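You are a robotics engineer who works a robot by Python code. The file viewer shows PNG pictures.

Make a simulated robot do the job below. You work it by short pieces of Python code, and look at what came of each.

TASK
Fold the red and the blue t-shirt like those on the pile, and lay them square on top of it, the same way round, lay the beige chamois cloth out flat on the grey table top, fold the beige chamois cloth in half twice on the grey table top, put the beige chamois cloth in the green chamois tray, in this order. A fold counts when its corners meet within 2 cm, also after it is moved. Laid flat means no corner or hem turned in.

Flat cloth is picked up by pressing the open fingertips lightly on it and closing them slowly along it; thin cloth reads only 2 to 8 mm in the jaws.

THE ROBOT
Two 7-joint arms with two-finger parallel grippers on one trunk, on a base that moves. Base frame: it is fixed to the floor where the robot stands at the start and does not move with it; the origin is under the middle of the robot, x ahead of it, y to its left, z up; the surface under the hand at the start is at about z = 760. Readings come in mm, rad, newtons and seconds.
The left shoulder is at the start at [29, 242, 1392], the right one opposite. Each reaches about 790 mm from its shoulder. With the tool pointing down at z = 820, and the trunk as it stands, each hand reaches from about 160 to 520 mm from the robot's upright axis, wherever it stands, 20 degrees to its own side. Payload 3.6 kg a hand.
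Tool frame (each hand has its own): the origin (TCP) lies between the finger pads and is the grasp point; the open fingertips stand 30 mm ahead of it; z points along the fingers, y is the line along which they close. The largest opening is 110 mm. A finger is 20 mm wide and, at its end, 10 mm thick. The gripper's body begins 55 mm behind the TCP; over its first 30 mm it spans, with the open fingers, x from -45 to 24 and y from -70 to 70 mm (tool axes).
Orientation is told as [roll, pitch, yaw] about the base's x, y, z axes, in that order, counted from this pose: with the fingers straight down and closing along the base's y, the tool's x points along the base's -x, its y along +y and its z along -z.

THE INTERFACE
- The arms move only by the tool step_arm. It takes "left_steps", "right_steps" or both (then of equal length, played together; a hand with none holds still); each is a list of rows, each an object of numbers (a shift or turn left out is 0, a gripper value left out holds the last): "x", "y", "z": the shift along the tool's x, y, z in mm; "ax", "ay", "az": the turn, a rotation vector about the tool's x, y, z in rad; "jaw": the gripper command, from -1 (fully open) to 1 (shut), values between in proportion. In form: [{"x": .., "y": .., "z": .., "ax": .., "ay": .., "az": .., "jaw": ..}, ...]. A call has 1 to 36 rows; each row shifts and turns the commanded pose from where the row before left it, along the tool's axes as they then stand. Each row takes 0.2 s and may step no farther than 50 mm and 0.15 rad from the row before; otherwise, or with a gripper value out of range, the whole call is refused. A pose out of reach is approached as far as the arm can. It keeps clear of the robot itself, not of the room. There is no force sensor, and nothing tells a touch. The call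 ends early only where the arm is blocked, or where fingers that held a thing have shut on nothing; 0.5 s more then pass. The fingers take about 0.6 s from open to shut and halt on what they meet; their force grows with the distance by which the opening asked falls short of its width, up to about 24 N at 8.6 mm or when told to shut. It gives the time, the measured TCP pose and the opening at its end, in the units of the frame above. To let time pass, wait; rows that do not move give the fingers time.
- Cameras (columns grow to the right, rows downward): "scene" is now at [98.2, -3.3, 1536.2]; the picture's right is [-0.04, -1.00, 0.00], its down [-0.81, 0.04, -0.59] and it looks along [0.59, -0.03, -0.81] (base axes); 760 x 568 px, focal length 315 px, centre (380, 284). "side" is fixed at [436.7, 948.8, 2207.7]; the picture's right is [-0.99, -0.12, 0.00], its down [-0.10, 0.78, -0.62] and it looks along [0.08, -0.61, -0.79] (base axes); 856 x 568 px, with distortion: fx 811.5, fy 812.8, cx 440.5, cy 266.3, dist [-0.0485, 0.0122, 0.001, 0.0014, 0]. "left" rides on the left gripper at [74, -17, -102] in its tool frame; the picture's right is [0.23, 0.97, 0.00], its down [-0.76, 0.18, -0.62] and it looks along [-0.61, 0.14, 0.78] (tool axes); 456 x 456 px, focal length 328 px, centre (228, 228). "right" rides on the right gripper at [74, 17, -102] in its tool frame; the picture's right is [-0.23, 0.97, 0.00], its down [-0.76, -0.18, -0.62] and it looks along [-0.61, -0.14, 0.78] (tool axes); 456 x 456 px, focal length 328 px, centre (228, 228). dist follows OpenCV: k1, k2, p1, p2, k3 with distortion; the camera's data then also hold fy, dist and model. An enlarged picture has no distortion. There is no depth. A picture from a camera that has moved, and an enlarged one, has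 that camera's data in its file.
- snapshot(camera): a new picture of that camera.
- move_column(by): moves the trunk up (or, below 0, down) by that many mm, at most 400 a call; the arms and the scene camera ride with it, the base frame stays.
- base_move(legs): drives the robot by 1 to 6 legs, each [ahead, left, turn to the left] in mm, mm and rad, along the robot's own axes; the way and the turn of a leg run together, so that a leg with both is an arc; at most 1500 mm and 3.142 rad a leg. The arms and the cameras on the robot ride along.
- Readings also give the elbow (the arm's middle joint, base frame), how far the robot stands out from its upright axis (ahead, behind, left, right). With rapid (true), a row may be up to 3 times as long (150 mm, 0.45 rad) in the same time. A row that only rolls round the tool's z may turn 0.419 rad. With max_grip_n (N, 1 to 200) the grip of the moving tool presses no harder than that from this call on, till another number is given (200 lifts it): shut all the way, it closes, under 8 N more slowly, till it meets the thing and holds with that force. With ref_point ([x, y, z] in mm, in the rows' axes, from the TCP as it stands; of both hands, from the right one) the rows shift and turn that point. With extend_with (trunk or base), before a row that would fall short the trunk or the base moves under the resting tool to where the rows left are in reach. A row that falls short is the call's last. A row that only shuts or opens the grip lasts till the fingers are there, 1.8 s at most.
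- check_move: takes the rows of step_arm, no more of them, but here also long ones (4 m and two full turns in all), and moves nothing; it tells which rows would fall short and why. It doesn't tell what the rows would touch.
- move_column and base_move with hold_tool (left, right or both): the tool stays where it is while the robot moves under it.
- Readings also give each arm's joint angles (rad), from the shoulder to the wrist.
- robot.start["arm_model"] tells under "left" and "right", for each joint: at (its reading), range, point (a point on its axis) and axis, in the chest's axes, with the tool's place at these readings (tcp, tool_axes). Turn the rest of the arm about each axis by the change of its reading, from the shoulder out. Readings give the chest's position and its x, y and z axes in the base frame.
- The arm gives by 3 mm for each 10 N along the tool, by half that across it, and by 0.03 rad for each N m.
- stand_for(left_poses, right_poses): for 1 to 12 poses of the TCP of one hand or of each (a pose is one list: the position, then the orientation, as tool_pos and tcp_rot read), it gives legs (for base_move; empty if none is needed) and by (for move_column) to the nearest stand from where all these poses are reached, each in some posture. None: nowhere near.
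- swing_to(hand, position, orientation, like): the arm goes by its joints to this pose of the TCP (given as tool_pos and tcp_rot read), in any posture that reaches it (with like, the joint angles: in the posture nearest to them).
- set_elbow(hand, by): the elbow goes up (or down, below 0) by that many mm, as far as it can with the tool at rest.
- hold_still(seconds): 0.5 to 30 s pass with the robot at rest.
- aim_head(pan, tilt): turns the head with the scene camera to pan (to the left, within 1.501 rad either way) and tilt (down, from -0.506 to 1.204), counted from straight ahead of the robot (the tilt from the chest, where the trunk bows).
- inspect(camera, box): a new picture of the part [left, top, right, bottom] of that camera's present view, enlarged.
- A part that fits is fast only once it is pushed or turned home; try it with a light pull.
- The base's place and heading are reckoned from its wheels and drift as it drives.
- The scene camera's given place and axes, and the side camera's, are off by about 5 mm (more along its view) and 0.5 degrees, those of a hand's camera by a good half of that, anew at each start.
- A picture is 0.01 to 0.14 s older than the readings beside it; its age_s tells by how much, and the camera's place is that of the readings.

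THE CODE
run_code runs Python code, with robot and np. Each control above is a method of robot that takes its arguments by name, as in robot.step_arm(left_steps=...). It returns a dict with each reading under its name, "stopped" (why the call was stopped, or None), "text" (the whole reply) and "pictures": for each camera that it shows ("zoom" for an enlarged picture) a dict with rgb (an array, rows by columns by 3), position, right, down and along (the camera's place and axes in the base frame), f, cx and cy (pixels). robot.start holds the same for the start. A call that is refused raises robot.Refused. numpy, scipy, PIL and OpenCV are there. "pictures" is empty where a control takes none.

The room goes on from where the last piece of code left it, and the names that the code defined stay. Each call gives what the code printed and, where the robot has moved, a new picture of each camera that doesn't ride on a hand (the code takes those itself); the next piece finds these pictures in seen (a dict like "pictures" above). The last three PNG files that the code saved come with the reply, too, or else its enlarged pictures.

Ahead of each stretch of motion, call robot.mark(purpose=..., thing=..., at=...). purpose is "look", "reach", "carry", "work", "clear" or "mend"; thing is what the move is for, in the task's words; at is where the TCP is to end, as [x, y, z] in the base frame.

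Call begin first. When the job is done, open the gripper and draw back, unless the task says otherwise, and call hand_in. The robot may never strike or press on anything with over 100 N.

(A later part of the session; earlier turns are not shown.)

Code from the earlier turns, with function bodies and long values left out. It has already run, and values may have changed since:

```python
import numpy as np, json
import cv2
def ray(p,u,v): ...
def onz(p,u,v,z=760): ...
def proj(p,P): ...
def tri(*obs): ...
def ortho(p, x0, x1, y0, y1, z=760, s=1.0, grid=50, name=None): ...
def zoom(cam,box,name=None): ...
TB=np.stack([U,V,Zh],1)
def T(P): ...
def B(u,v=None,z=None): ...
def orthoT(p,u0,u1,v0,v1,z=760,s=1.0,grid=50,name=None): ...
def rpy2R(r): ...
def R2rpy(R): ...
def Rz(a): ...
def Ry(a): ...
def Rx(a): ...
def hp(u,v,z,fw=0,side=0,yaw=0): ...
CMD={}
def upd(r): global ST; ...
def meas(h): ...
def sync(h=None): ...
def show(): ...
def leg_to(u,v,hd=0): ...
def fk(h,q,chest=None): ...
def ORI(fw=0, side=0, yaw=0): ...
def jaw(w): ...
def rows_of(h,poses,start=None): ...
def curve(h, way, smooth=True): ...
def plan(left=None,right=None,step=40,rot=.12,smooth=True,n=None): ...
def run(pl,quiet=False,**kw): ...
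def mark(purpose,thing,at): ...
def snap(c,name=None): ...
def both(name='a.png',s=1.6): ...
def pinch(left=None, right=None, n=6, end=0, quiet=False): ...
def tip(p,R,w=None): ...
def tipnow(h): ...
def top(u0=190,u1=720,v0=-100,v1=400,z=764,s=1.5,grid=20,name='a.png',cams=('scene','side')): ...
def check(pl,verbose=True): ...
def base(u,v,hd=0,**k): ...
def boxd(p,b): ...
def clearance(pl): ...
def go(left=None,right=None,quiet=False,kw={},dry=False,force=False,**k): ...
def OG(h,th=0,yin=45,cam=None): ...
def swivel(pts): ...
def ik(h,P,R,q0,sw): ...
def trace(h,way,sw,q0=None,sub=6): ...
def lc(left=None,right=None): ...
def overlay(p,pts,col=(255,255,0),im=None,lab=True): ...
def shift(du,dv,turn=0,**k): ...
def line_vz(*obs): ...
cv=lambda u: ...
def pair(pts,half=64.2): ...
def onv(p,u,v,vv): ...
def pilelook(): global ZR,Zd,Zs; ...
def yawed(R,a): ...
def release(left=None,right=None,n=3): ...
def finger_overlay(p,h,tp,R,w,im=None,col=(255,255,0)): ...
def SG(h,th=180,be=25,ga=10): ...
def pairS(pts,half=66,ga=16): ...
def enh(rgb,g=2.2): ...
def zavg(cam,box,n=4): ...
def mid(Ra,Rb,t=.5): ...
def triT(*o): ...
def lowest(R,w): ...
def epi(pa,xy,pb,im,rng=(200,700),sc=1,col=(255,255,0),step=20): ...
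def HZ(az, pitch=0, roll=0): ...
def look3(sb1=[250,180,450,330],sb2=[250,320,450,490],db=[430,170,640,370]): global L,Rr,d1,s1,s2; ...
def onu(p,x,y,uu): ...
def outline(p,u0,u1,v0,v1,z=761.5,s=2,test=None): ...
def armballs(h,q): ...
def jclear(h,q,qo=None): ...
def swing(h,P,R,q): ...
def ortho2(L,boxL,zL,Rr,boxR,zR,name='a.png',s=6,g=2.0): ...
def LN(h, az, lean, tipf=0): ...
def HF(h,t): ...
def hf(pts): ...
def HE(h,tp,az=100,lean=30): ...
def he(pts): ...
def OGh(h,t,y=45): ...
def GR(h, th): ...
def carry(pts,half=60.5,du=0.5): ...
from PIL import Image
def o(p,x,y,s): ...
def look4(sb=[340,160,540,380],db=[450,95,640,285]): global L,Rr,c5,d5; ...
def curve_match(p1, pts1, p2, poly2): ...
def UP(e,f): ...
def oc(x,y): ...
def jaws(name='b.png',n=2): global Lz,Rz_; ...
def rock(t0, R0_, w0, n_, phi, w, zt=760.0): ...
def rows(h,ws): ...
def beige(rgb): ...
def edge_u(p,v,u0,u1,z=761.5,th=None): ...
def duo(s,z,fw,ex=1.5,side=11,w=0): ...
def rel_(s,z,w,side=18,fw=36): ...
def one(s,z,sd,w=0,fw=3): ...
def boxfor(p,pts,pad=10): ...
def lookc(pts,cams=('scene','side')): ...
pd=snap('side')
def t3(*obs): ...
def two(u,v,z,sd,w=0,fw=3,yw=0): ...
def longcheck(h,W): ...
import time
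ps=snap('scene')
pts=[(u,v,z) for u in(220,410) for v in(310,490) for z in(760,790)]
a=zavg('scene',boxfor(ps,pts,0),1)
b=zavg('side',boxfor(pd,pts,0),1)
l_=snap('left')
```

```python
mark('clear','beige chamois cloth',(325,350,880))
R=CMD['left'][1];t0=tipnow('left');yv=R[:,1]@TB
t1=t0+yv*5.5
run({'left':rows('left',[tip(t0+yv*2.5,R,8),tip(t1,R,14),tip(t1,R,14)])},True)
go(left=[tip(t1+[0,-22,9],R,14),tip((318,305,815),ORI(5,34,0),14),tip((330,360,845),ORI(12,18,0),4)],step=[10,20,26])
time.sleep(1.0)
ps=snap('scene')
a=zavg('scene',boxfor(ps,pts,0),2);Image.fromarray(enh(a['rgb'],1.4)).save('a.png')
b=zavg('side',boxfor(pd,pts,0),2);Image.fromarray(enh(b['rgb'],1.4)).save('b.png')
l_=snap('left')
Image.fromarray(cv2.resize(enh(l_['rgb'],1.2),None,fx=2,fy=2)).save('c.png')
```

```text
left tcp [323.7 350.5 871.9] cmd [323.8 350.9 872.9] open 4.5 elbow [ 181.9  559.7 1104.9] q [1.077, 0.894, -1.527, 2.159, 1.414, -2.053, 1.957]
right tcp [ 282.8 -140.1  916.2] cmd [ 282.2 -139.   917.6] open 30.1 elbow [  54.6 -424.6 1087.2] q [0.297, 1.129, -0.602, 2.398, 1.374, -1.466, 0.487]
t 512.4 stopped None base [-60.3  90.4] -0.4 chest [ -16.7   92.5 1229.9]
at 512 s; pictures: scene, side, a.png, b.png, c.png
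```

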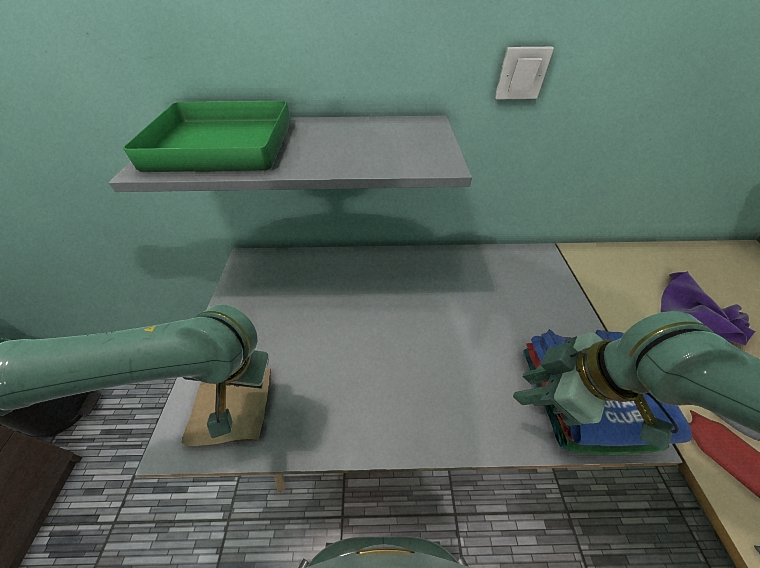

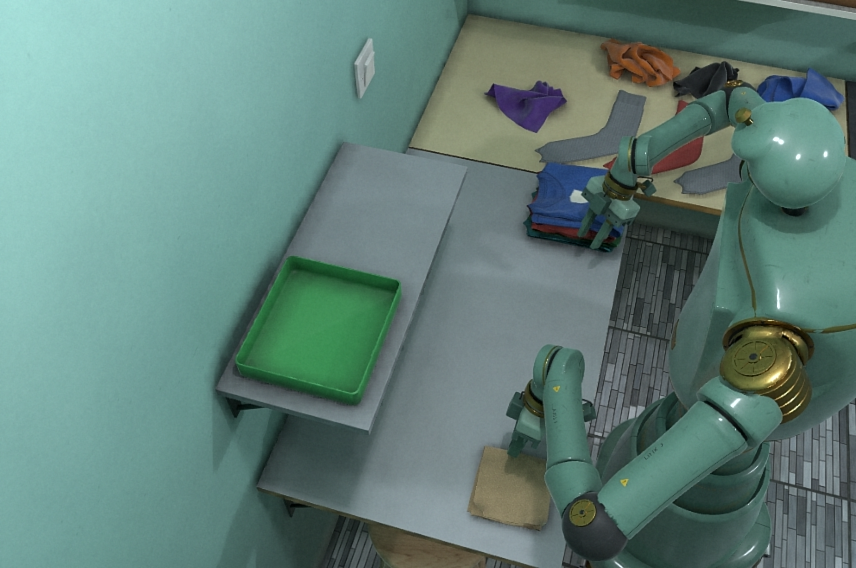

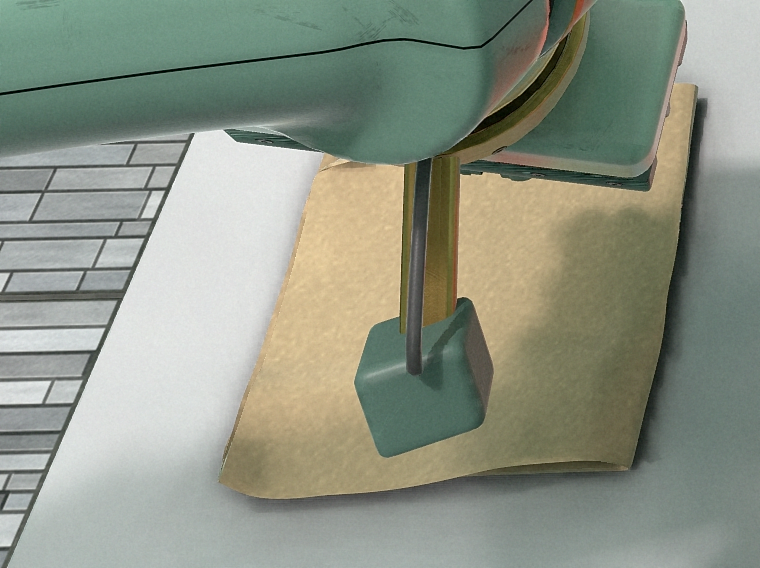

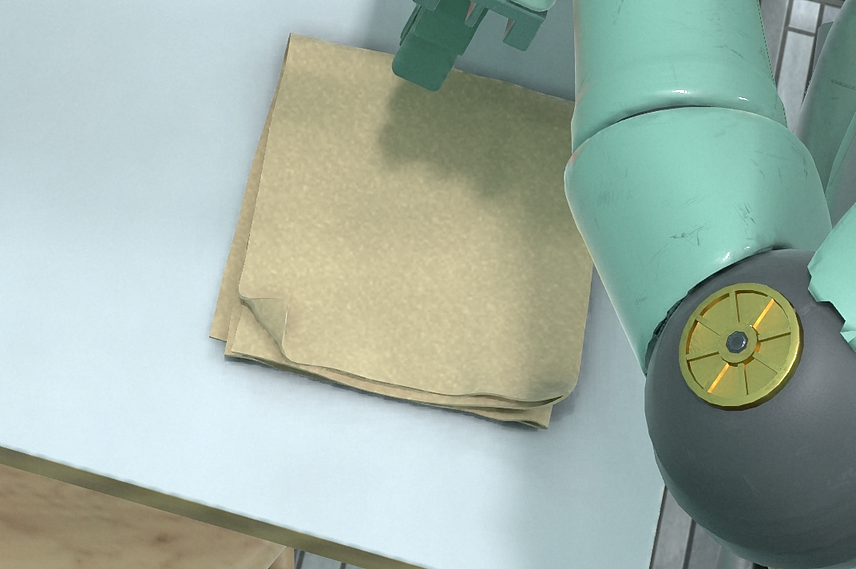

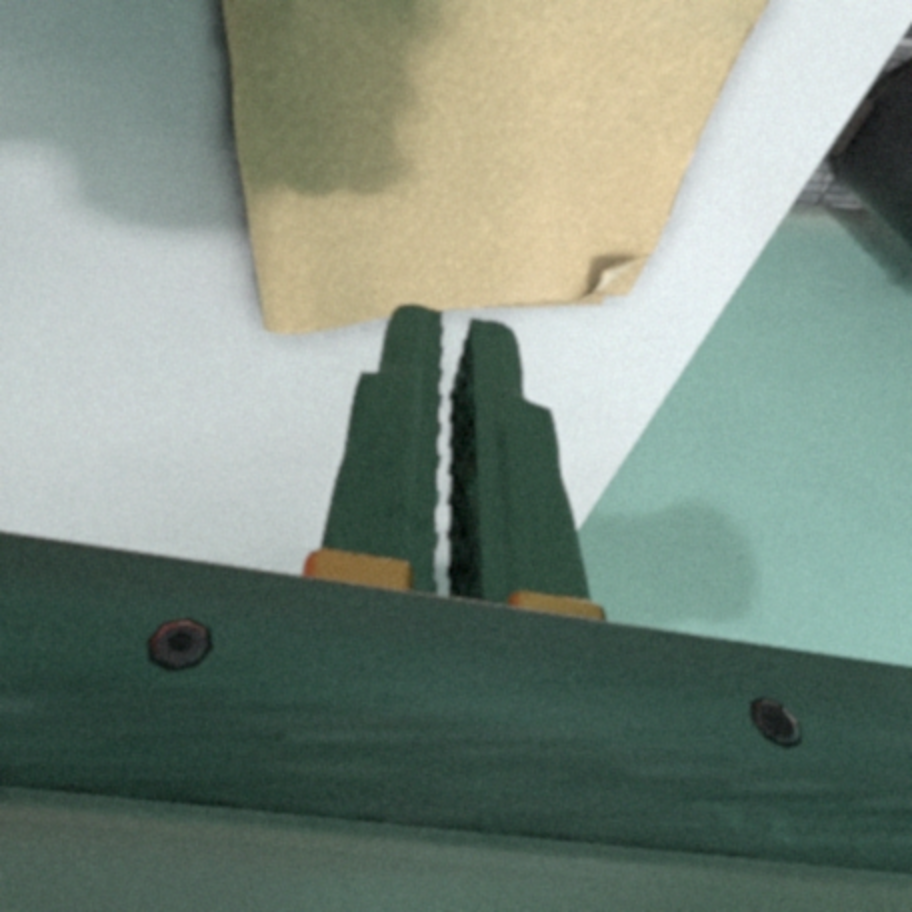

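```python
e1=zavg('side',boxfor(pd,[(u,v,z) for u in(345,410) for v in(410,465) for z in(760,785)],0),6);Image.fromarray(enh(e1['rgb'],1.3)).save('a.png')
e2=zavg('left',[270,100,346,176],6);Image.fromarray(cv2.resize(enh(e2['rgb'],1.1),(912,912),interpolation=cv2.INTER_CUBIC)).save('b.png')
e3=zavg('side',boxfor(pd,[(u,v,z) for u in(230,300) for v in(415,470) for z in(760,785)],0),6);Image.fromarray(enh(e3['rgb'],1.3)).save('c.png')
```

```text
at 512 s; pictures: a.png, b.png, c.png
```

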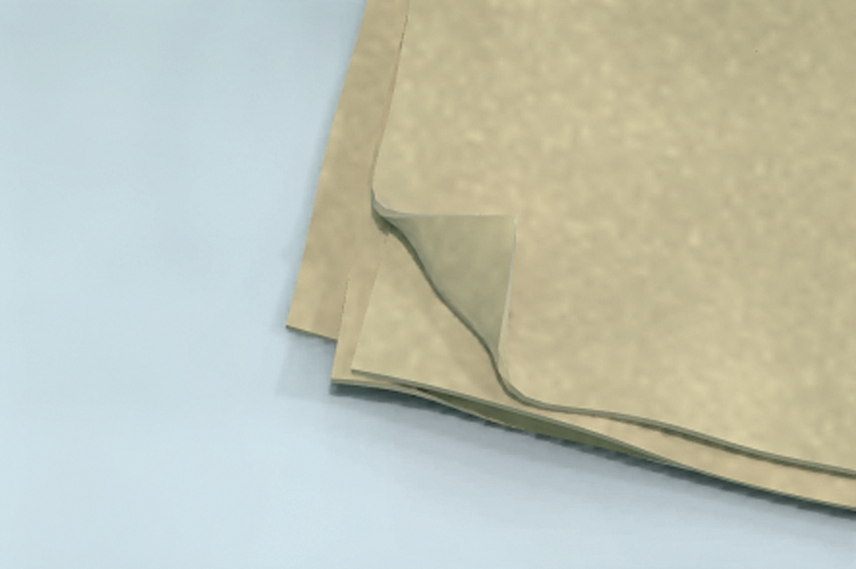

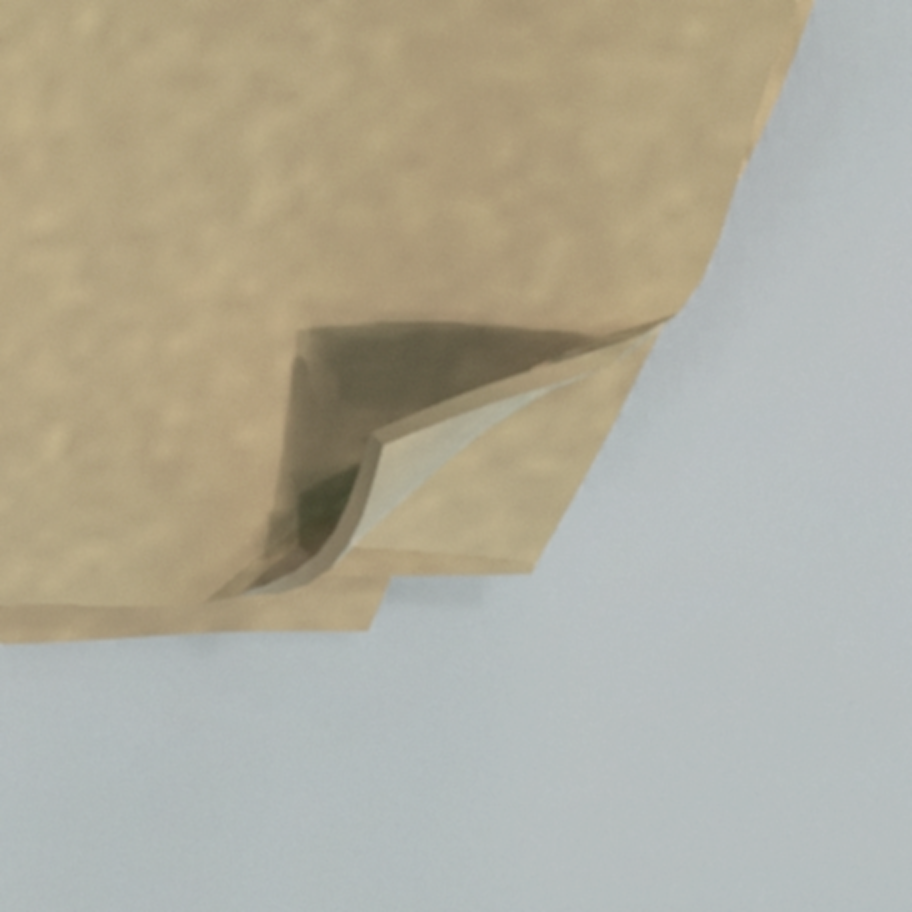

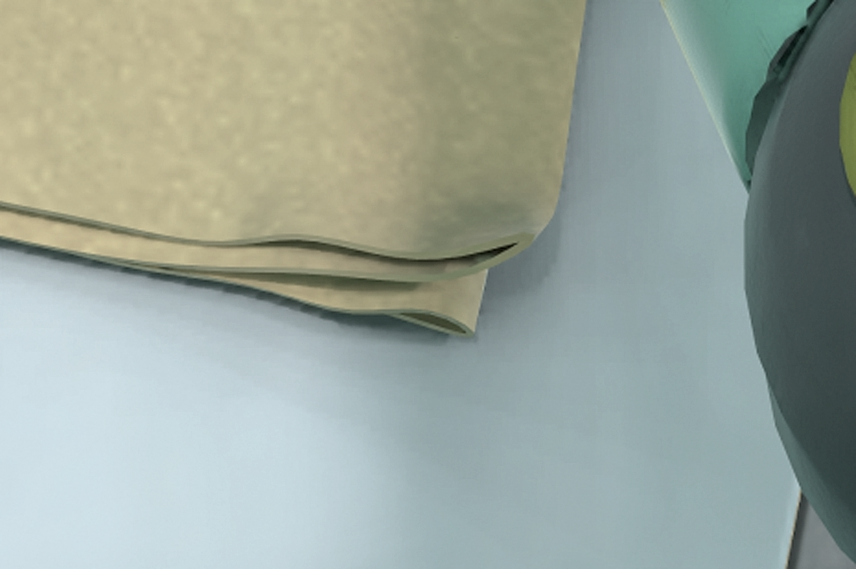

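```python
P4=onz(e2,370/2,630/2,761.5);Q4=onz(e1,287,325,761.5);print('L4',T(P4),T(Q4))
print('L3',T(onz(e2,533/2,572/2,764.5)),T(onz(e1,333,381,764.5)))
dS=P4-Q4;print(dS)
def corr(p): 
    q=dict(p);q['position']=np.array(p['position'])+dS;return q
e1c=corr(e1);e3c=corr(e3)
for nm,p1,p2 in[('tip',(516,215),(378,437)),('creaseFar',(375,205),(262,588)),('creaseHem',(512,390),(675,315)),('L3',(333,381),(533,572)),('L2',(353,371),(538,563))]:
    print(nm,triT(o(e1c,*p1,1),o(e2,*p2,2)))
print('near upper',triT(o(e3c,530,238,1),o(a,219,483,1)),T(onz(e3c,530,238,775)),'near lower',T(onz(e3c,474,334,762.5)))
lz=l_
print('fold far',T(onz(lz,268/2,333/2,766)),'fold edge',T(onz(lz,223/2,0,766)),T(onz(lz,240/2,170/2,766)))
print('scene: fold near',T(onz(a,632,467,766)),'fold far',T(onz(a,697,86,766)),'near upper',T(onz(a,219,483,775)))
```

```text
L4 [384.4 457.7 761.5] [396.2 443.4 761.5]
L3 [376.9 465.7 764.5] [388.  450.5 764.5]
[-9.551889   15.94460597  0.        ]
tip (array([357.3, 439.9, 776.2]), [0.2, 0.2])
creaseFar (array([375.6, 441.7, 769.2]), [1.0, 1.0])
creaseHem (array([352.3, 461.4, 770.1]), [0.2, 0.2])
L3 (array([376.1, 465.1, 765.3]), [0.1, 0.1])
L2 (array([373.8, 463.6, 767.1]), [0.2, 0.2])
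near upper (array([242.5, 445.7, 771.7]), [0.8, 0.8]) [241.9 447.3 775. ] near lower [246.5 458.1 762.5]
fold far [394.  324.6 766. ] fold edge [292.3 314.5 766. ] [333.6 317.  766. ]
scene: fold near [249.7 311.8 766. ] fold far [387.9 321.5 766. ] near upper [242.5 443.7 775. ]
at 512 s; pictures: none, as the robot has not moved
```

```python
cE=np.array([365,450.5,0.]);dE=np.array([np.cos(np.radians(50)),np.sin(np.radians(50)),0])
RE=ORI(0,0,-40)
def ear(rface,z,w=0,R=RE): return tip(cE+dE*(rface-10)+[0,0,z],R,w)
mark('mend','beige chamois cloth',cE+[0,0,797])
go(left=[ear(-40,810,0,ORI(4,6,-28)),ear(-25,780),ear(-22,772)],step=[22,14,6])
def earlook():
    global e1,e2
    e1=zavg('side',boxfor(pd,[(u,v,z) for u in(325,410) for v in(400,470) for z in(760,785)],0),3);Image.fromarray(enh(e1['rgb'],1.3)).save('a.png')
    e2=zavg('left',[170,90,330,250],3);Image.fromarray(cv2.resize(enh(e2['rgb'],1.1),(912,912),interpolation=cv2.INTER_CUBIC)).save('b.png')
earlook()
```

```text
left tcp [344.3 425.5 800.4] cmd [344.4 426.  802. ] open 0.0 elbow [ 139.7  590.7 1112. ] q [0.958, 1.052, -1.417, 1.77, 1.506, -1.396, 0.483]
right tcp [ 283.1 -139.9  916.3] cmd [ 282.2 -139.   917.6] open 30.1 elbow [  54.6 -424.6 1087.2] q [0.297, 1.129, -0.602, 2.398, 1.374, -1.468, 0.489]
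t 514.6 stopped None base [-60.3  90.4] -0.4 chest [ -16.5   92.5 1229.9]
at 515 s; pictures: scene, side, a.png, b.png
```

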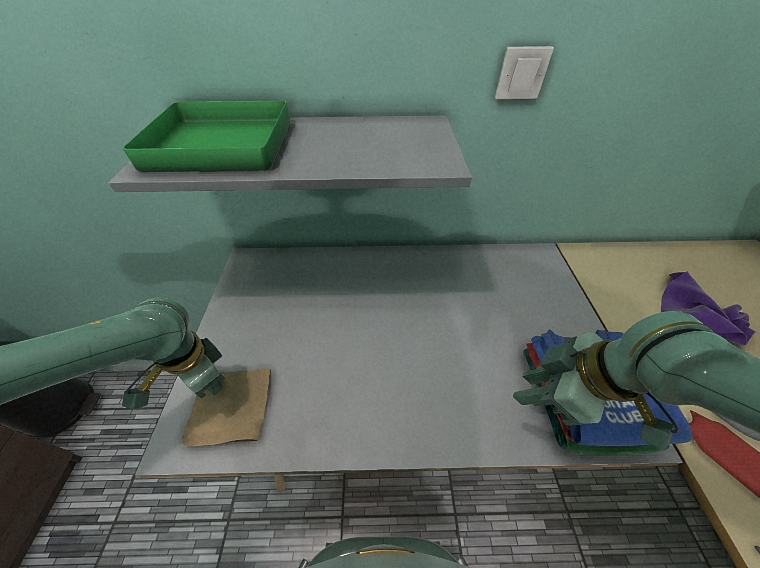

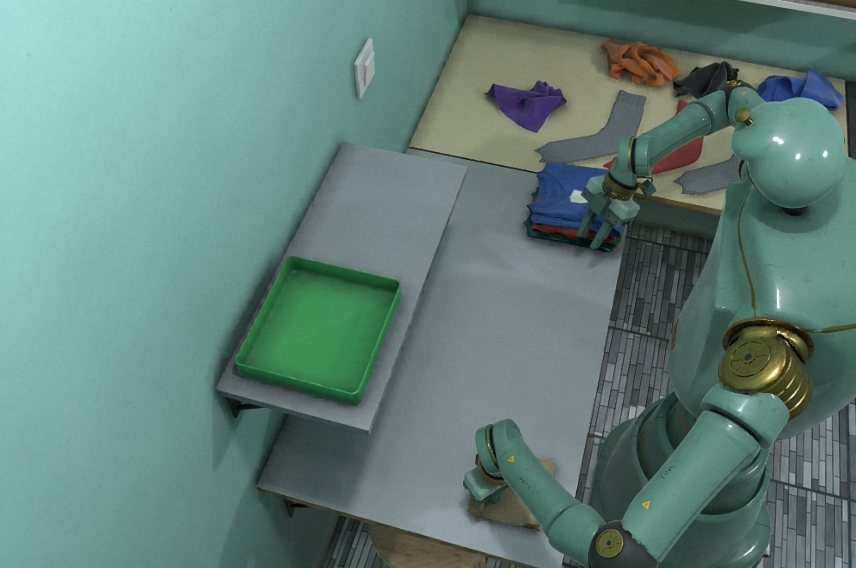

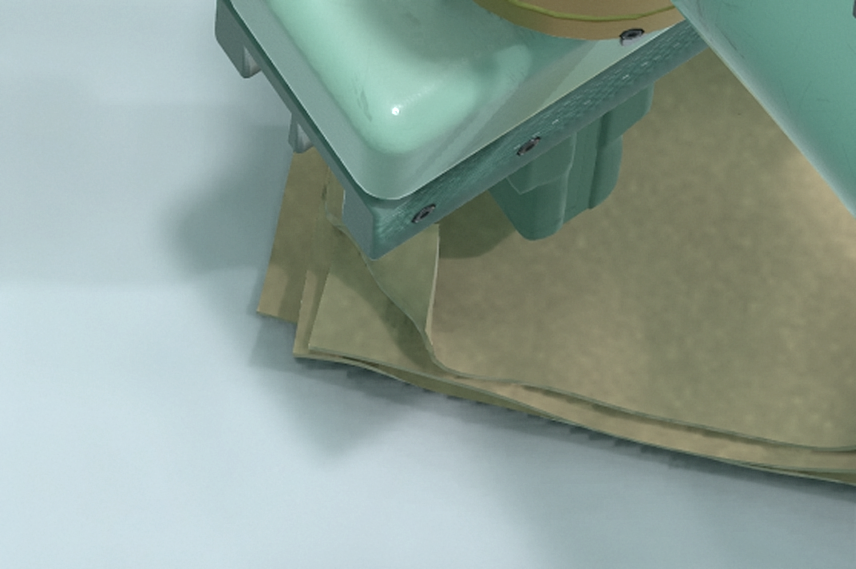

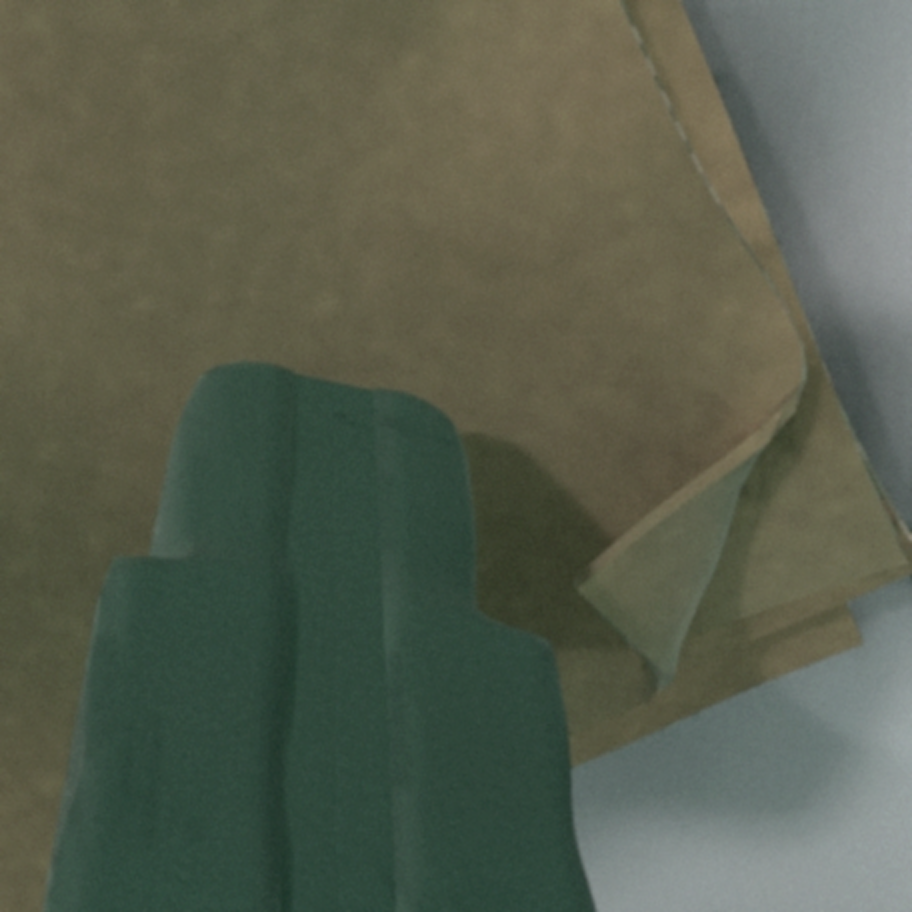

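```python
go(left=[ear(-12,772),ear(-5,774.5),ear(3,775),ear(11,772.5),ear(20,770)],step=4)
earlook()
```

```text
left tcp [371.1 457.1 798.4] cmd [371.4 458.2 800. ] open 0.0 elbow [ 144.3  588.3 1113.1] q [0.974, 1.038, -1.388, 1.621, 1.569, -1.374, 0.325]
right tcp [ 283.1 -139.9  916.2] cmd [ 282.2 -139.   917.6] open 30.1 elbow [  54.6 -424.6 1087.2] q [0.297, 1.129, -0.602, 2.398, 1.374, -1.468, 0.489]
t 517.1 stopped None base [-60.3  90.4] -0.4 chest [ -16.5   92.6 1229.9]
at 517 s; pictures: scene, side, a.png, b.png
```

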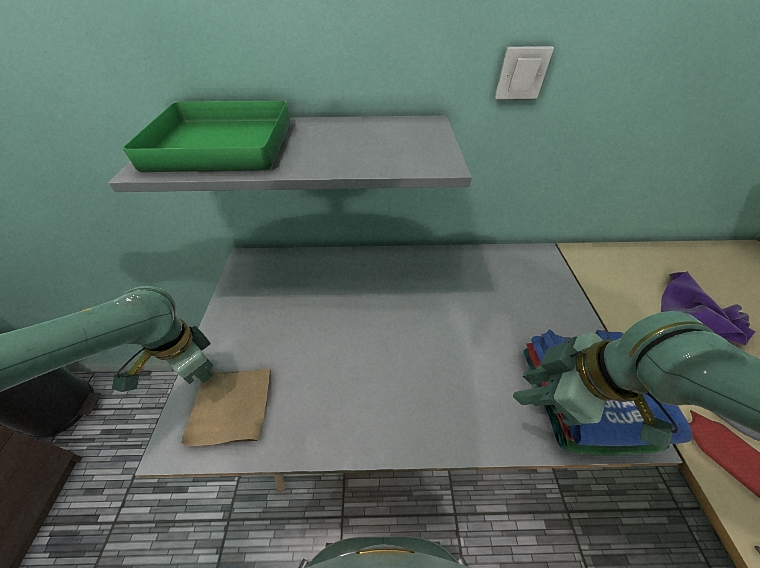

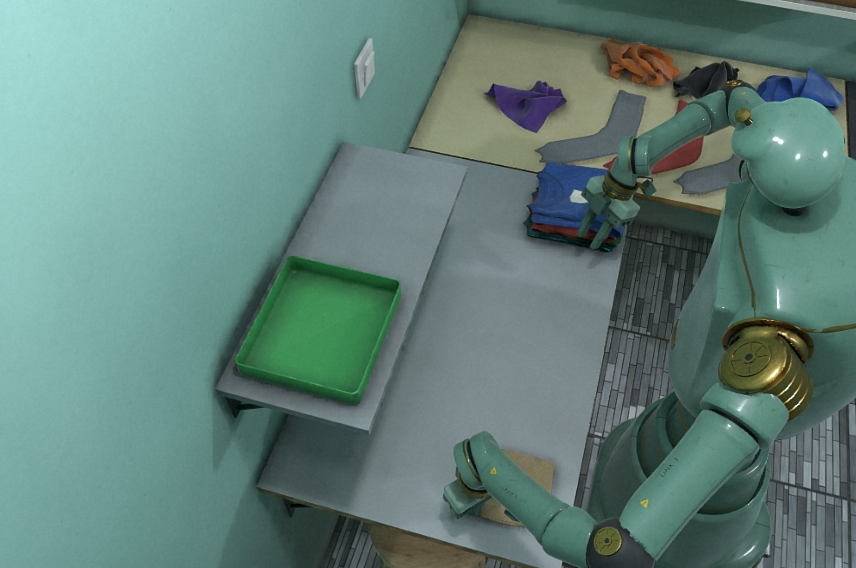

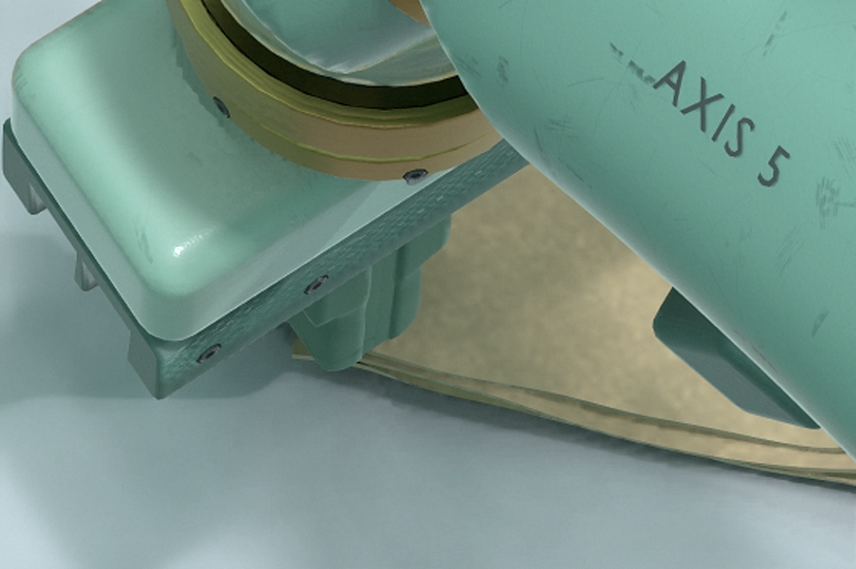

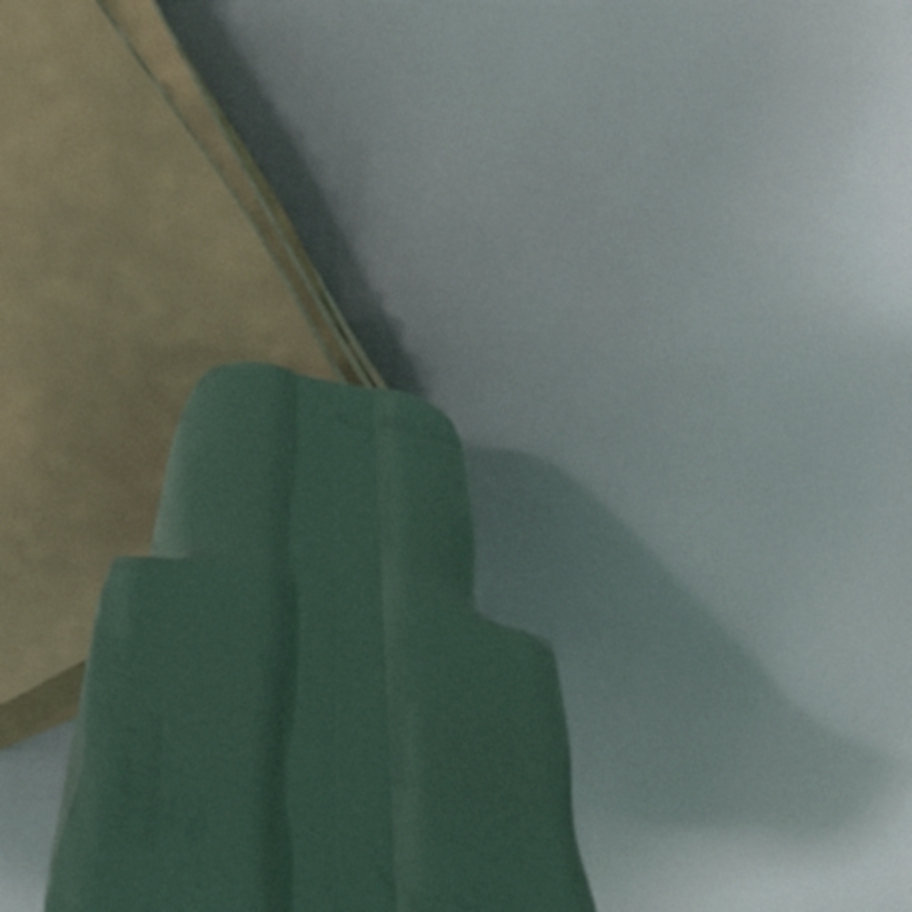

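```python
run({'left':rows('left',[ear(19,768),ear(18.5,765.5),ear(18.5,764),ear(18.5,764),ear(18.5,764),ear(18.5,764),ear(18.5,768),ear(18,778)])},True)
mark('clear','beige chamois cloth',(352,420,860))
go(left=[ear(10,800),tip((350,415,835),ORI(8,0,-25),0)],step=[14,20])
time.sleep(1.0)
e1=zavg('side',boxfor(pd,[(u,v,z) for u in(325,410) for v in(400,470) for z in(760,785)],0),3);Image.fromarray(enh(e1['rgb'],1.3)).save('a.png')
l_=snap('left')
Image.fromarray(cv2.resize(enh(l_['rgb'],1.2),None,fx=2,fy=2)).save('b.png')
e2=zavg('left',boxfor(l_,[(u,v,z) for u in(345,400) for v in(430,480) for z in(760,780)],0),3);Image.fromarray(cv2.resize(enh(e2['rgb'],1.1),(912,912),interpolation=cv2.INTER_CUBIC)).save('c.png')
```

```text
left tcp [345.5 414.4 863. ] cmd [345.8 415.  864.7] open 0.0 elbow [ 122.8  609.5 1138.1] q [1.004, 1.162, -1.367, 2.012, 1.447, -1.445, 0.895]
right tcp [ 283.  -139.8  916.3] cmd [ 282.2 -139.   917.6] open 30.1 elbow [  54.6 -424.6 1087.2] q [0.297, 1.129, -0.602, 2.398, 1.374, -1.468, 0.489]
t 520.8 stopped None base [-60.3  90.4] -0.4 chest [ -16.5   92.6 1229.9]
at 521 s; pictures: scene, side, a.png, b.png, c.png
```

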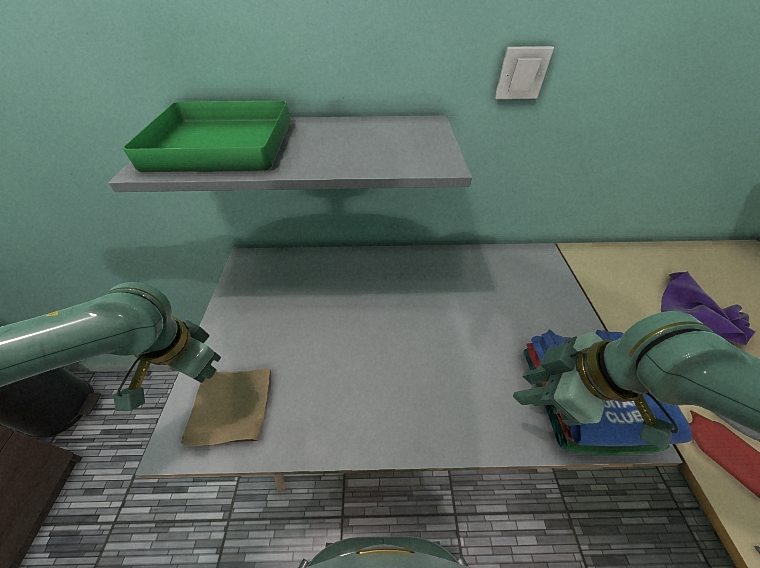

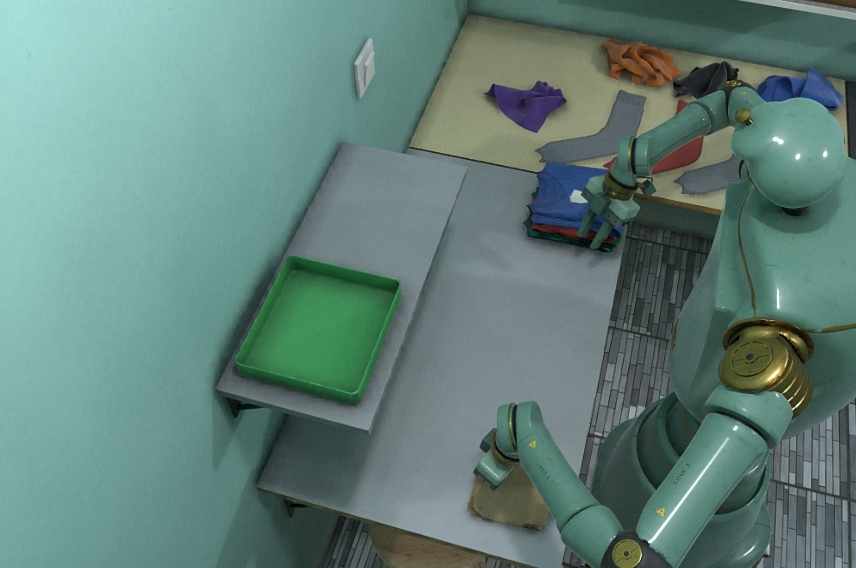

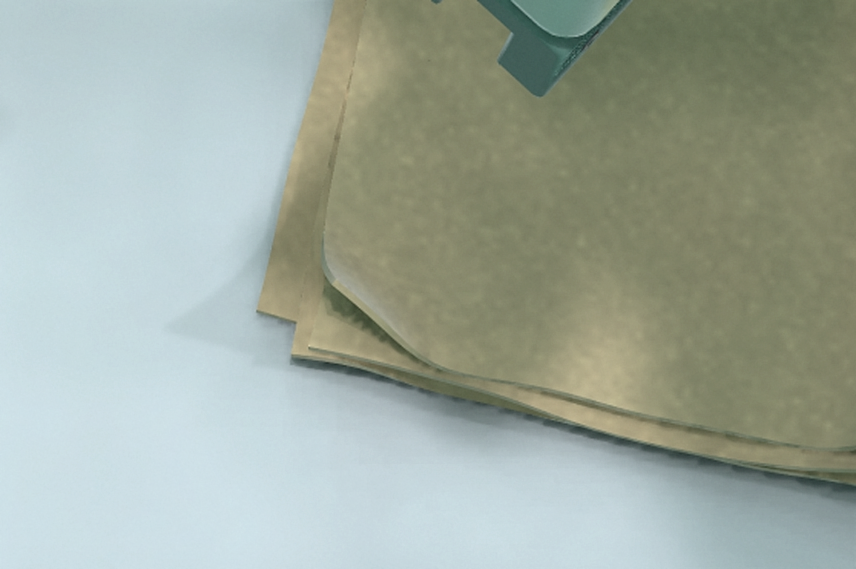

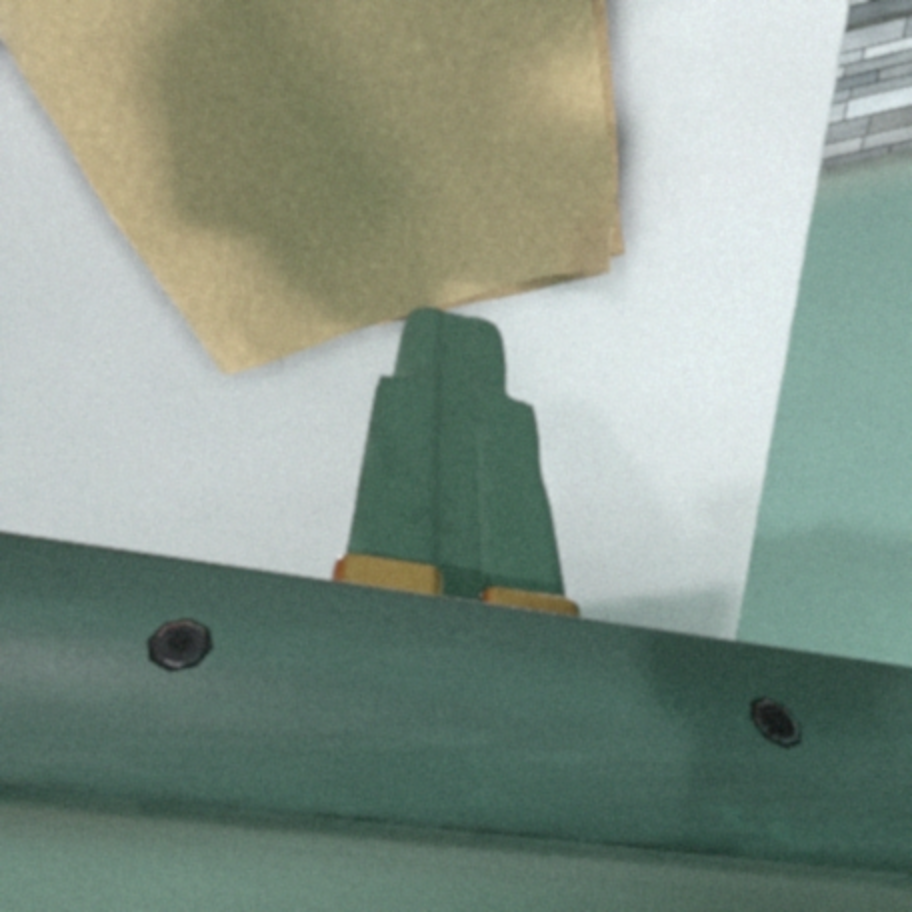

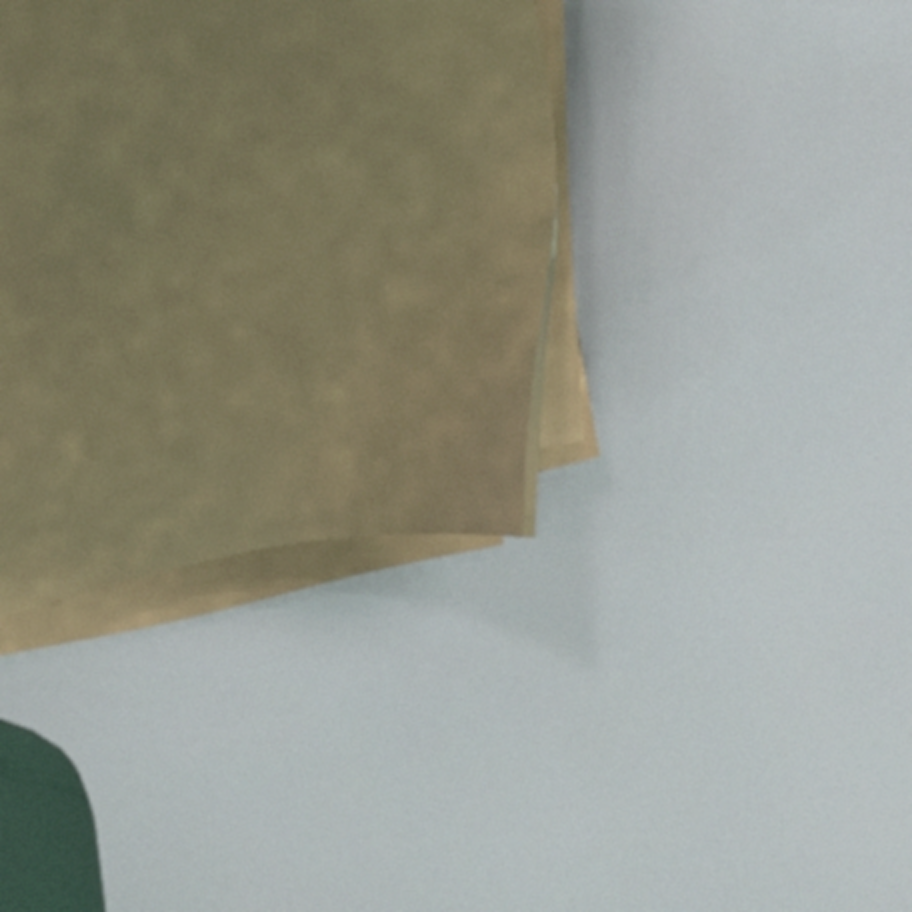

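```python
P4=onz(e2,502/2,544/2,761.5);Q4=onz(e1,257,311,761.5);print('L4',T(P4),T(Q4),'L3',T(onz(e2,598/2,456/2,765)),T(onz(e1,291,356,765)))
dS=onz(e2,598/2,456/2,765)-onz(e1,291,356,765)
e1c=corr(e1)
print('tip',triT(o(e1c,335,283,1),o(e2,531,535,2)))
# hem edge of the ear
for xy in[(360,303),(385,325),(410,350),(435,367),(470,376)]:
    best=None
    for y in np.arange(180,536,2):
        x=np.interp(y,[180,215,300,400,535],[556,556,547,536,531])
        X,r=triT(o(e1c,*xy,1),o(e2,x,y,2))
        if best is None or sum(r)<best[0]: best=(sum(r),X,y)
    print(xy,best)
s1=zavg('scene',boxfor(ps,[(u,v,z) for u in(345,400) for v in(420,470) for z in(760,790)],0),4);Image.fromarray(enh(s1['rgb'],1.3)).save('a.png')
```

```text
L4 [382.7 459.1 761.5] [396.3 443.4 761.5] L3 [374.4 466.1 765. ] [388.4 450.9 765. ]
tip (array([369.2, 458.1, 781.8]), [0.1, 0.1])
(360, 303) (0.0, array([364.4, 459.1, 778.3]), np.int64(446))
(385, 325) (0.0, array([359.6, 460.3, 774.9]), np.int64(356))
(410, 350) (0.0, array([354.7, 462. , 771.1]), np.int64(262))
(435, 367) (0.0, array([349.9, 462.9, 768.9]), np.int64(180))
(470, 376) (4.6, array([345.3, 463.2, 774.1]), np.int64(180))
at 521 s; pictures: a.png
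```

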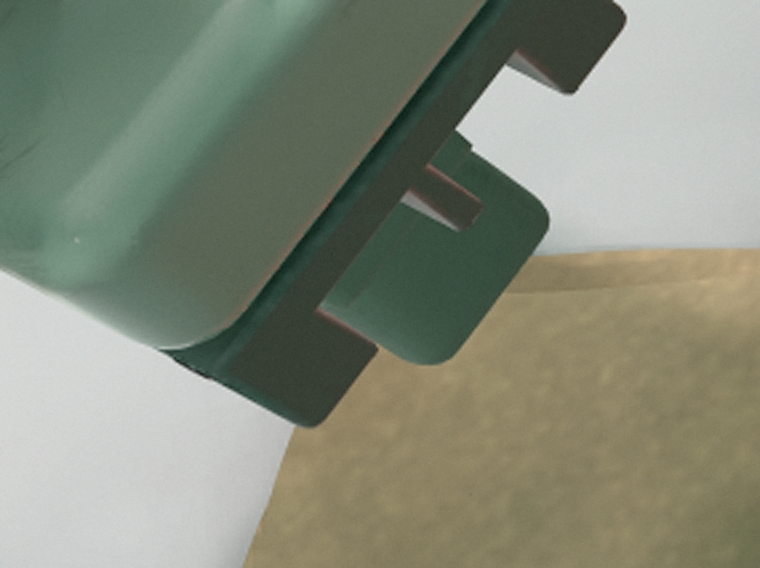

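```python
cE=np.array([363,451,0.]);dE=np.array([np.cos(np.radians(48)),np.sin(np.radians(48)),0]);RE=ORI(0,0,-42)
def ec(c,z,w,R=RE): return tip(cE+dE*c+[0,0,z],R,w)
mark('mend','beige chamois cloth',cE+[0,0,792])
go(left=[ec(-11,802,23),ec(-8,785,23),ec(-3,777,23),ec(0,771,23),ec(0,761,23)],step=[16,9,4,4,4])
def earlook():
    global e1,e2
    e1=zavg('side',boxfor(pd,[(u,v,z) for u in(325,410) for v in(400,470) for z in(760,785)],0),3);Image.fromarray(enh(e1['rgb'],1.3)).save('a.png')
    e2=zavg('left',[150,90,310,250],3);Image.fromarray(cv2.resize(enh(e2['rgb'],1.5),(912,912),interpolation=cv2.INTER_CUBIC)).save('b.png')
earlook()
```

```text
left tcp [362.9 450.7 791.9] cmd [363. 451. 791.] open 23.4 elbow [ 141.2  587.9 1108.9] q [0.944, 1.037, -1.379, 1.642, 1.541, -1.363, 0.307]
right tcp [ 282.6 -140.3  916.4] cmd [ 282.2 -139.   917.6] open 30.1 elbow [  54.6 -424.6 1087.2] q [0.297, 1.129, -0.602, 2.398, 1.374, -1.468, 0.487]
t 523.5 stopped None base [-60.3  90.4] -0.4 chest [ -17.2   92.2 1230. ]
at 524 s; pictures: scene, side, a.png, b.png
```

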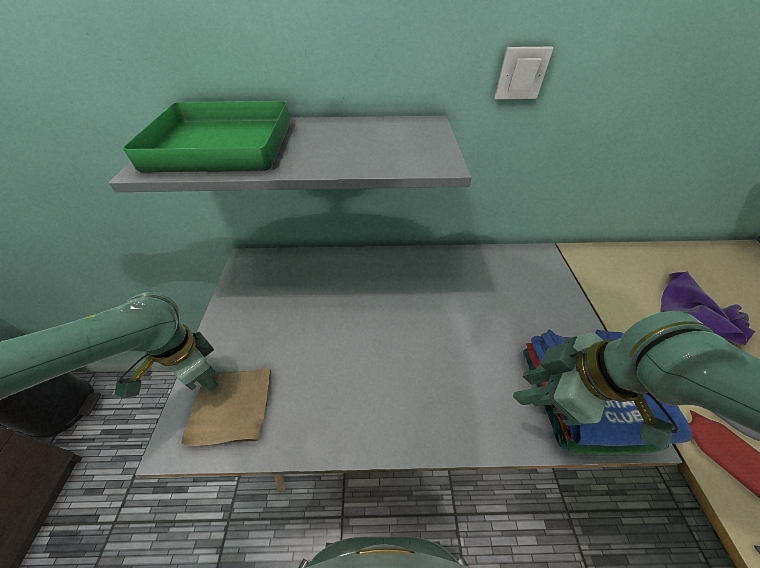

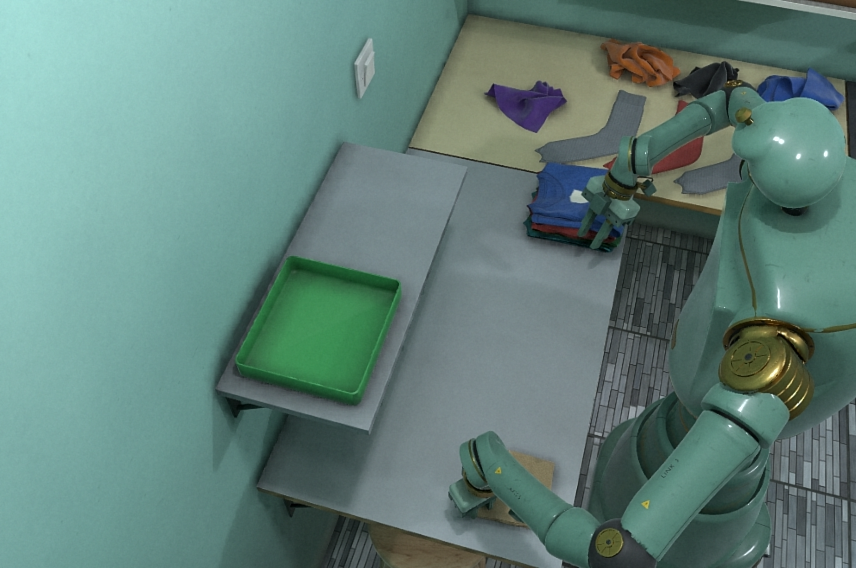

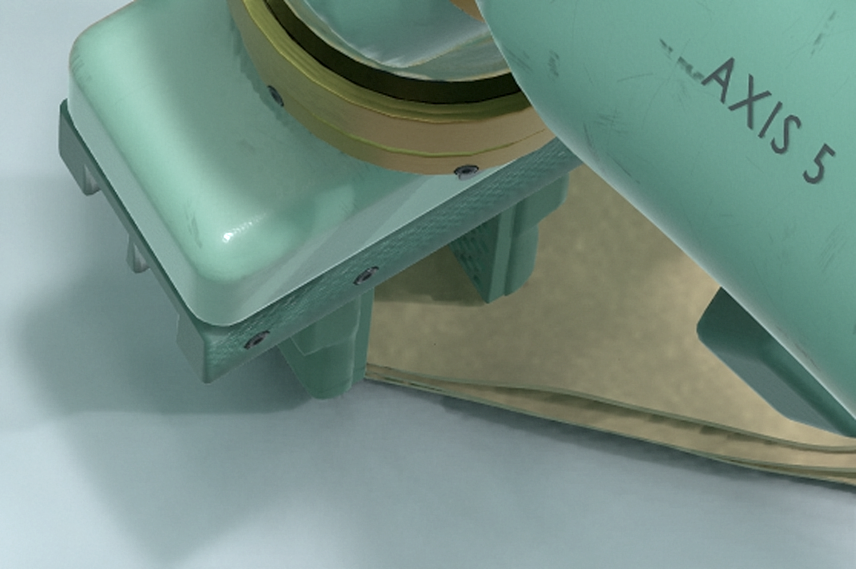

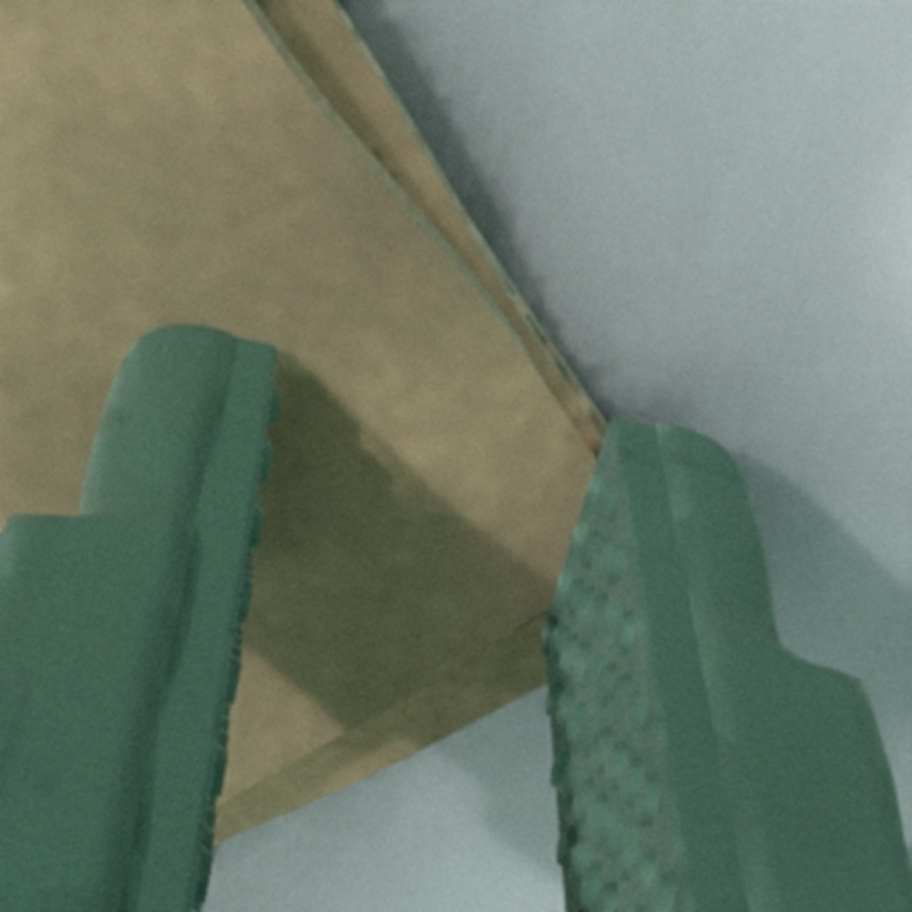

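```python
run({'left':rows('left',[ec(0,760.5,20),ec(0,760.5,18),ec(0,760.5,18)])})
earlook()
```

```text
left tcp [362.9 450.4 791.7] cmd [363.  451.  790.5] open 17.8 elbow [ 140.9  588.9 1109. ] q [0.944, 1.037, -1.379, 1.644, 1.538, -1.361, 0.309]
right tcp [ 282.6 -140.2  916.2] cmd [ 282.2 -139.   917.6] open 30.1 elbow [  54.6 -424.6 1087.2] q [0.297, 1.129, -0.602, 2.398, 1.374, -1.468, 0.487]
t 524.5 stopped None base [-60.3  90.4] -0.4 chest [ -17.    92.1 1230. ]
at 525 s; pictures: scene, side, a.png, b.png
```

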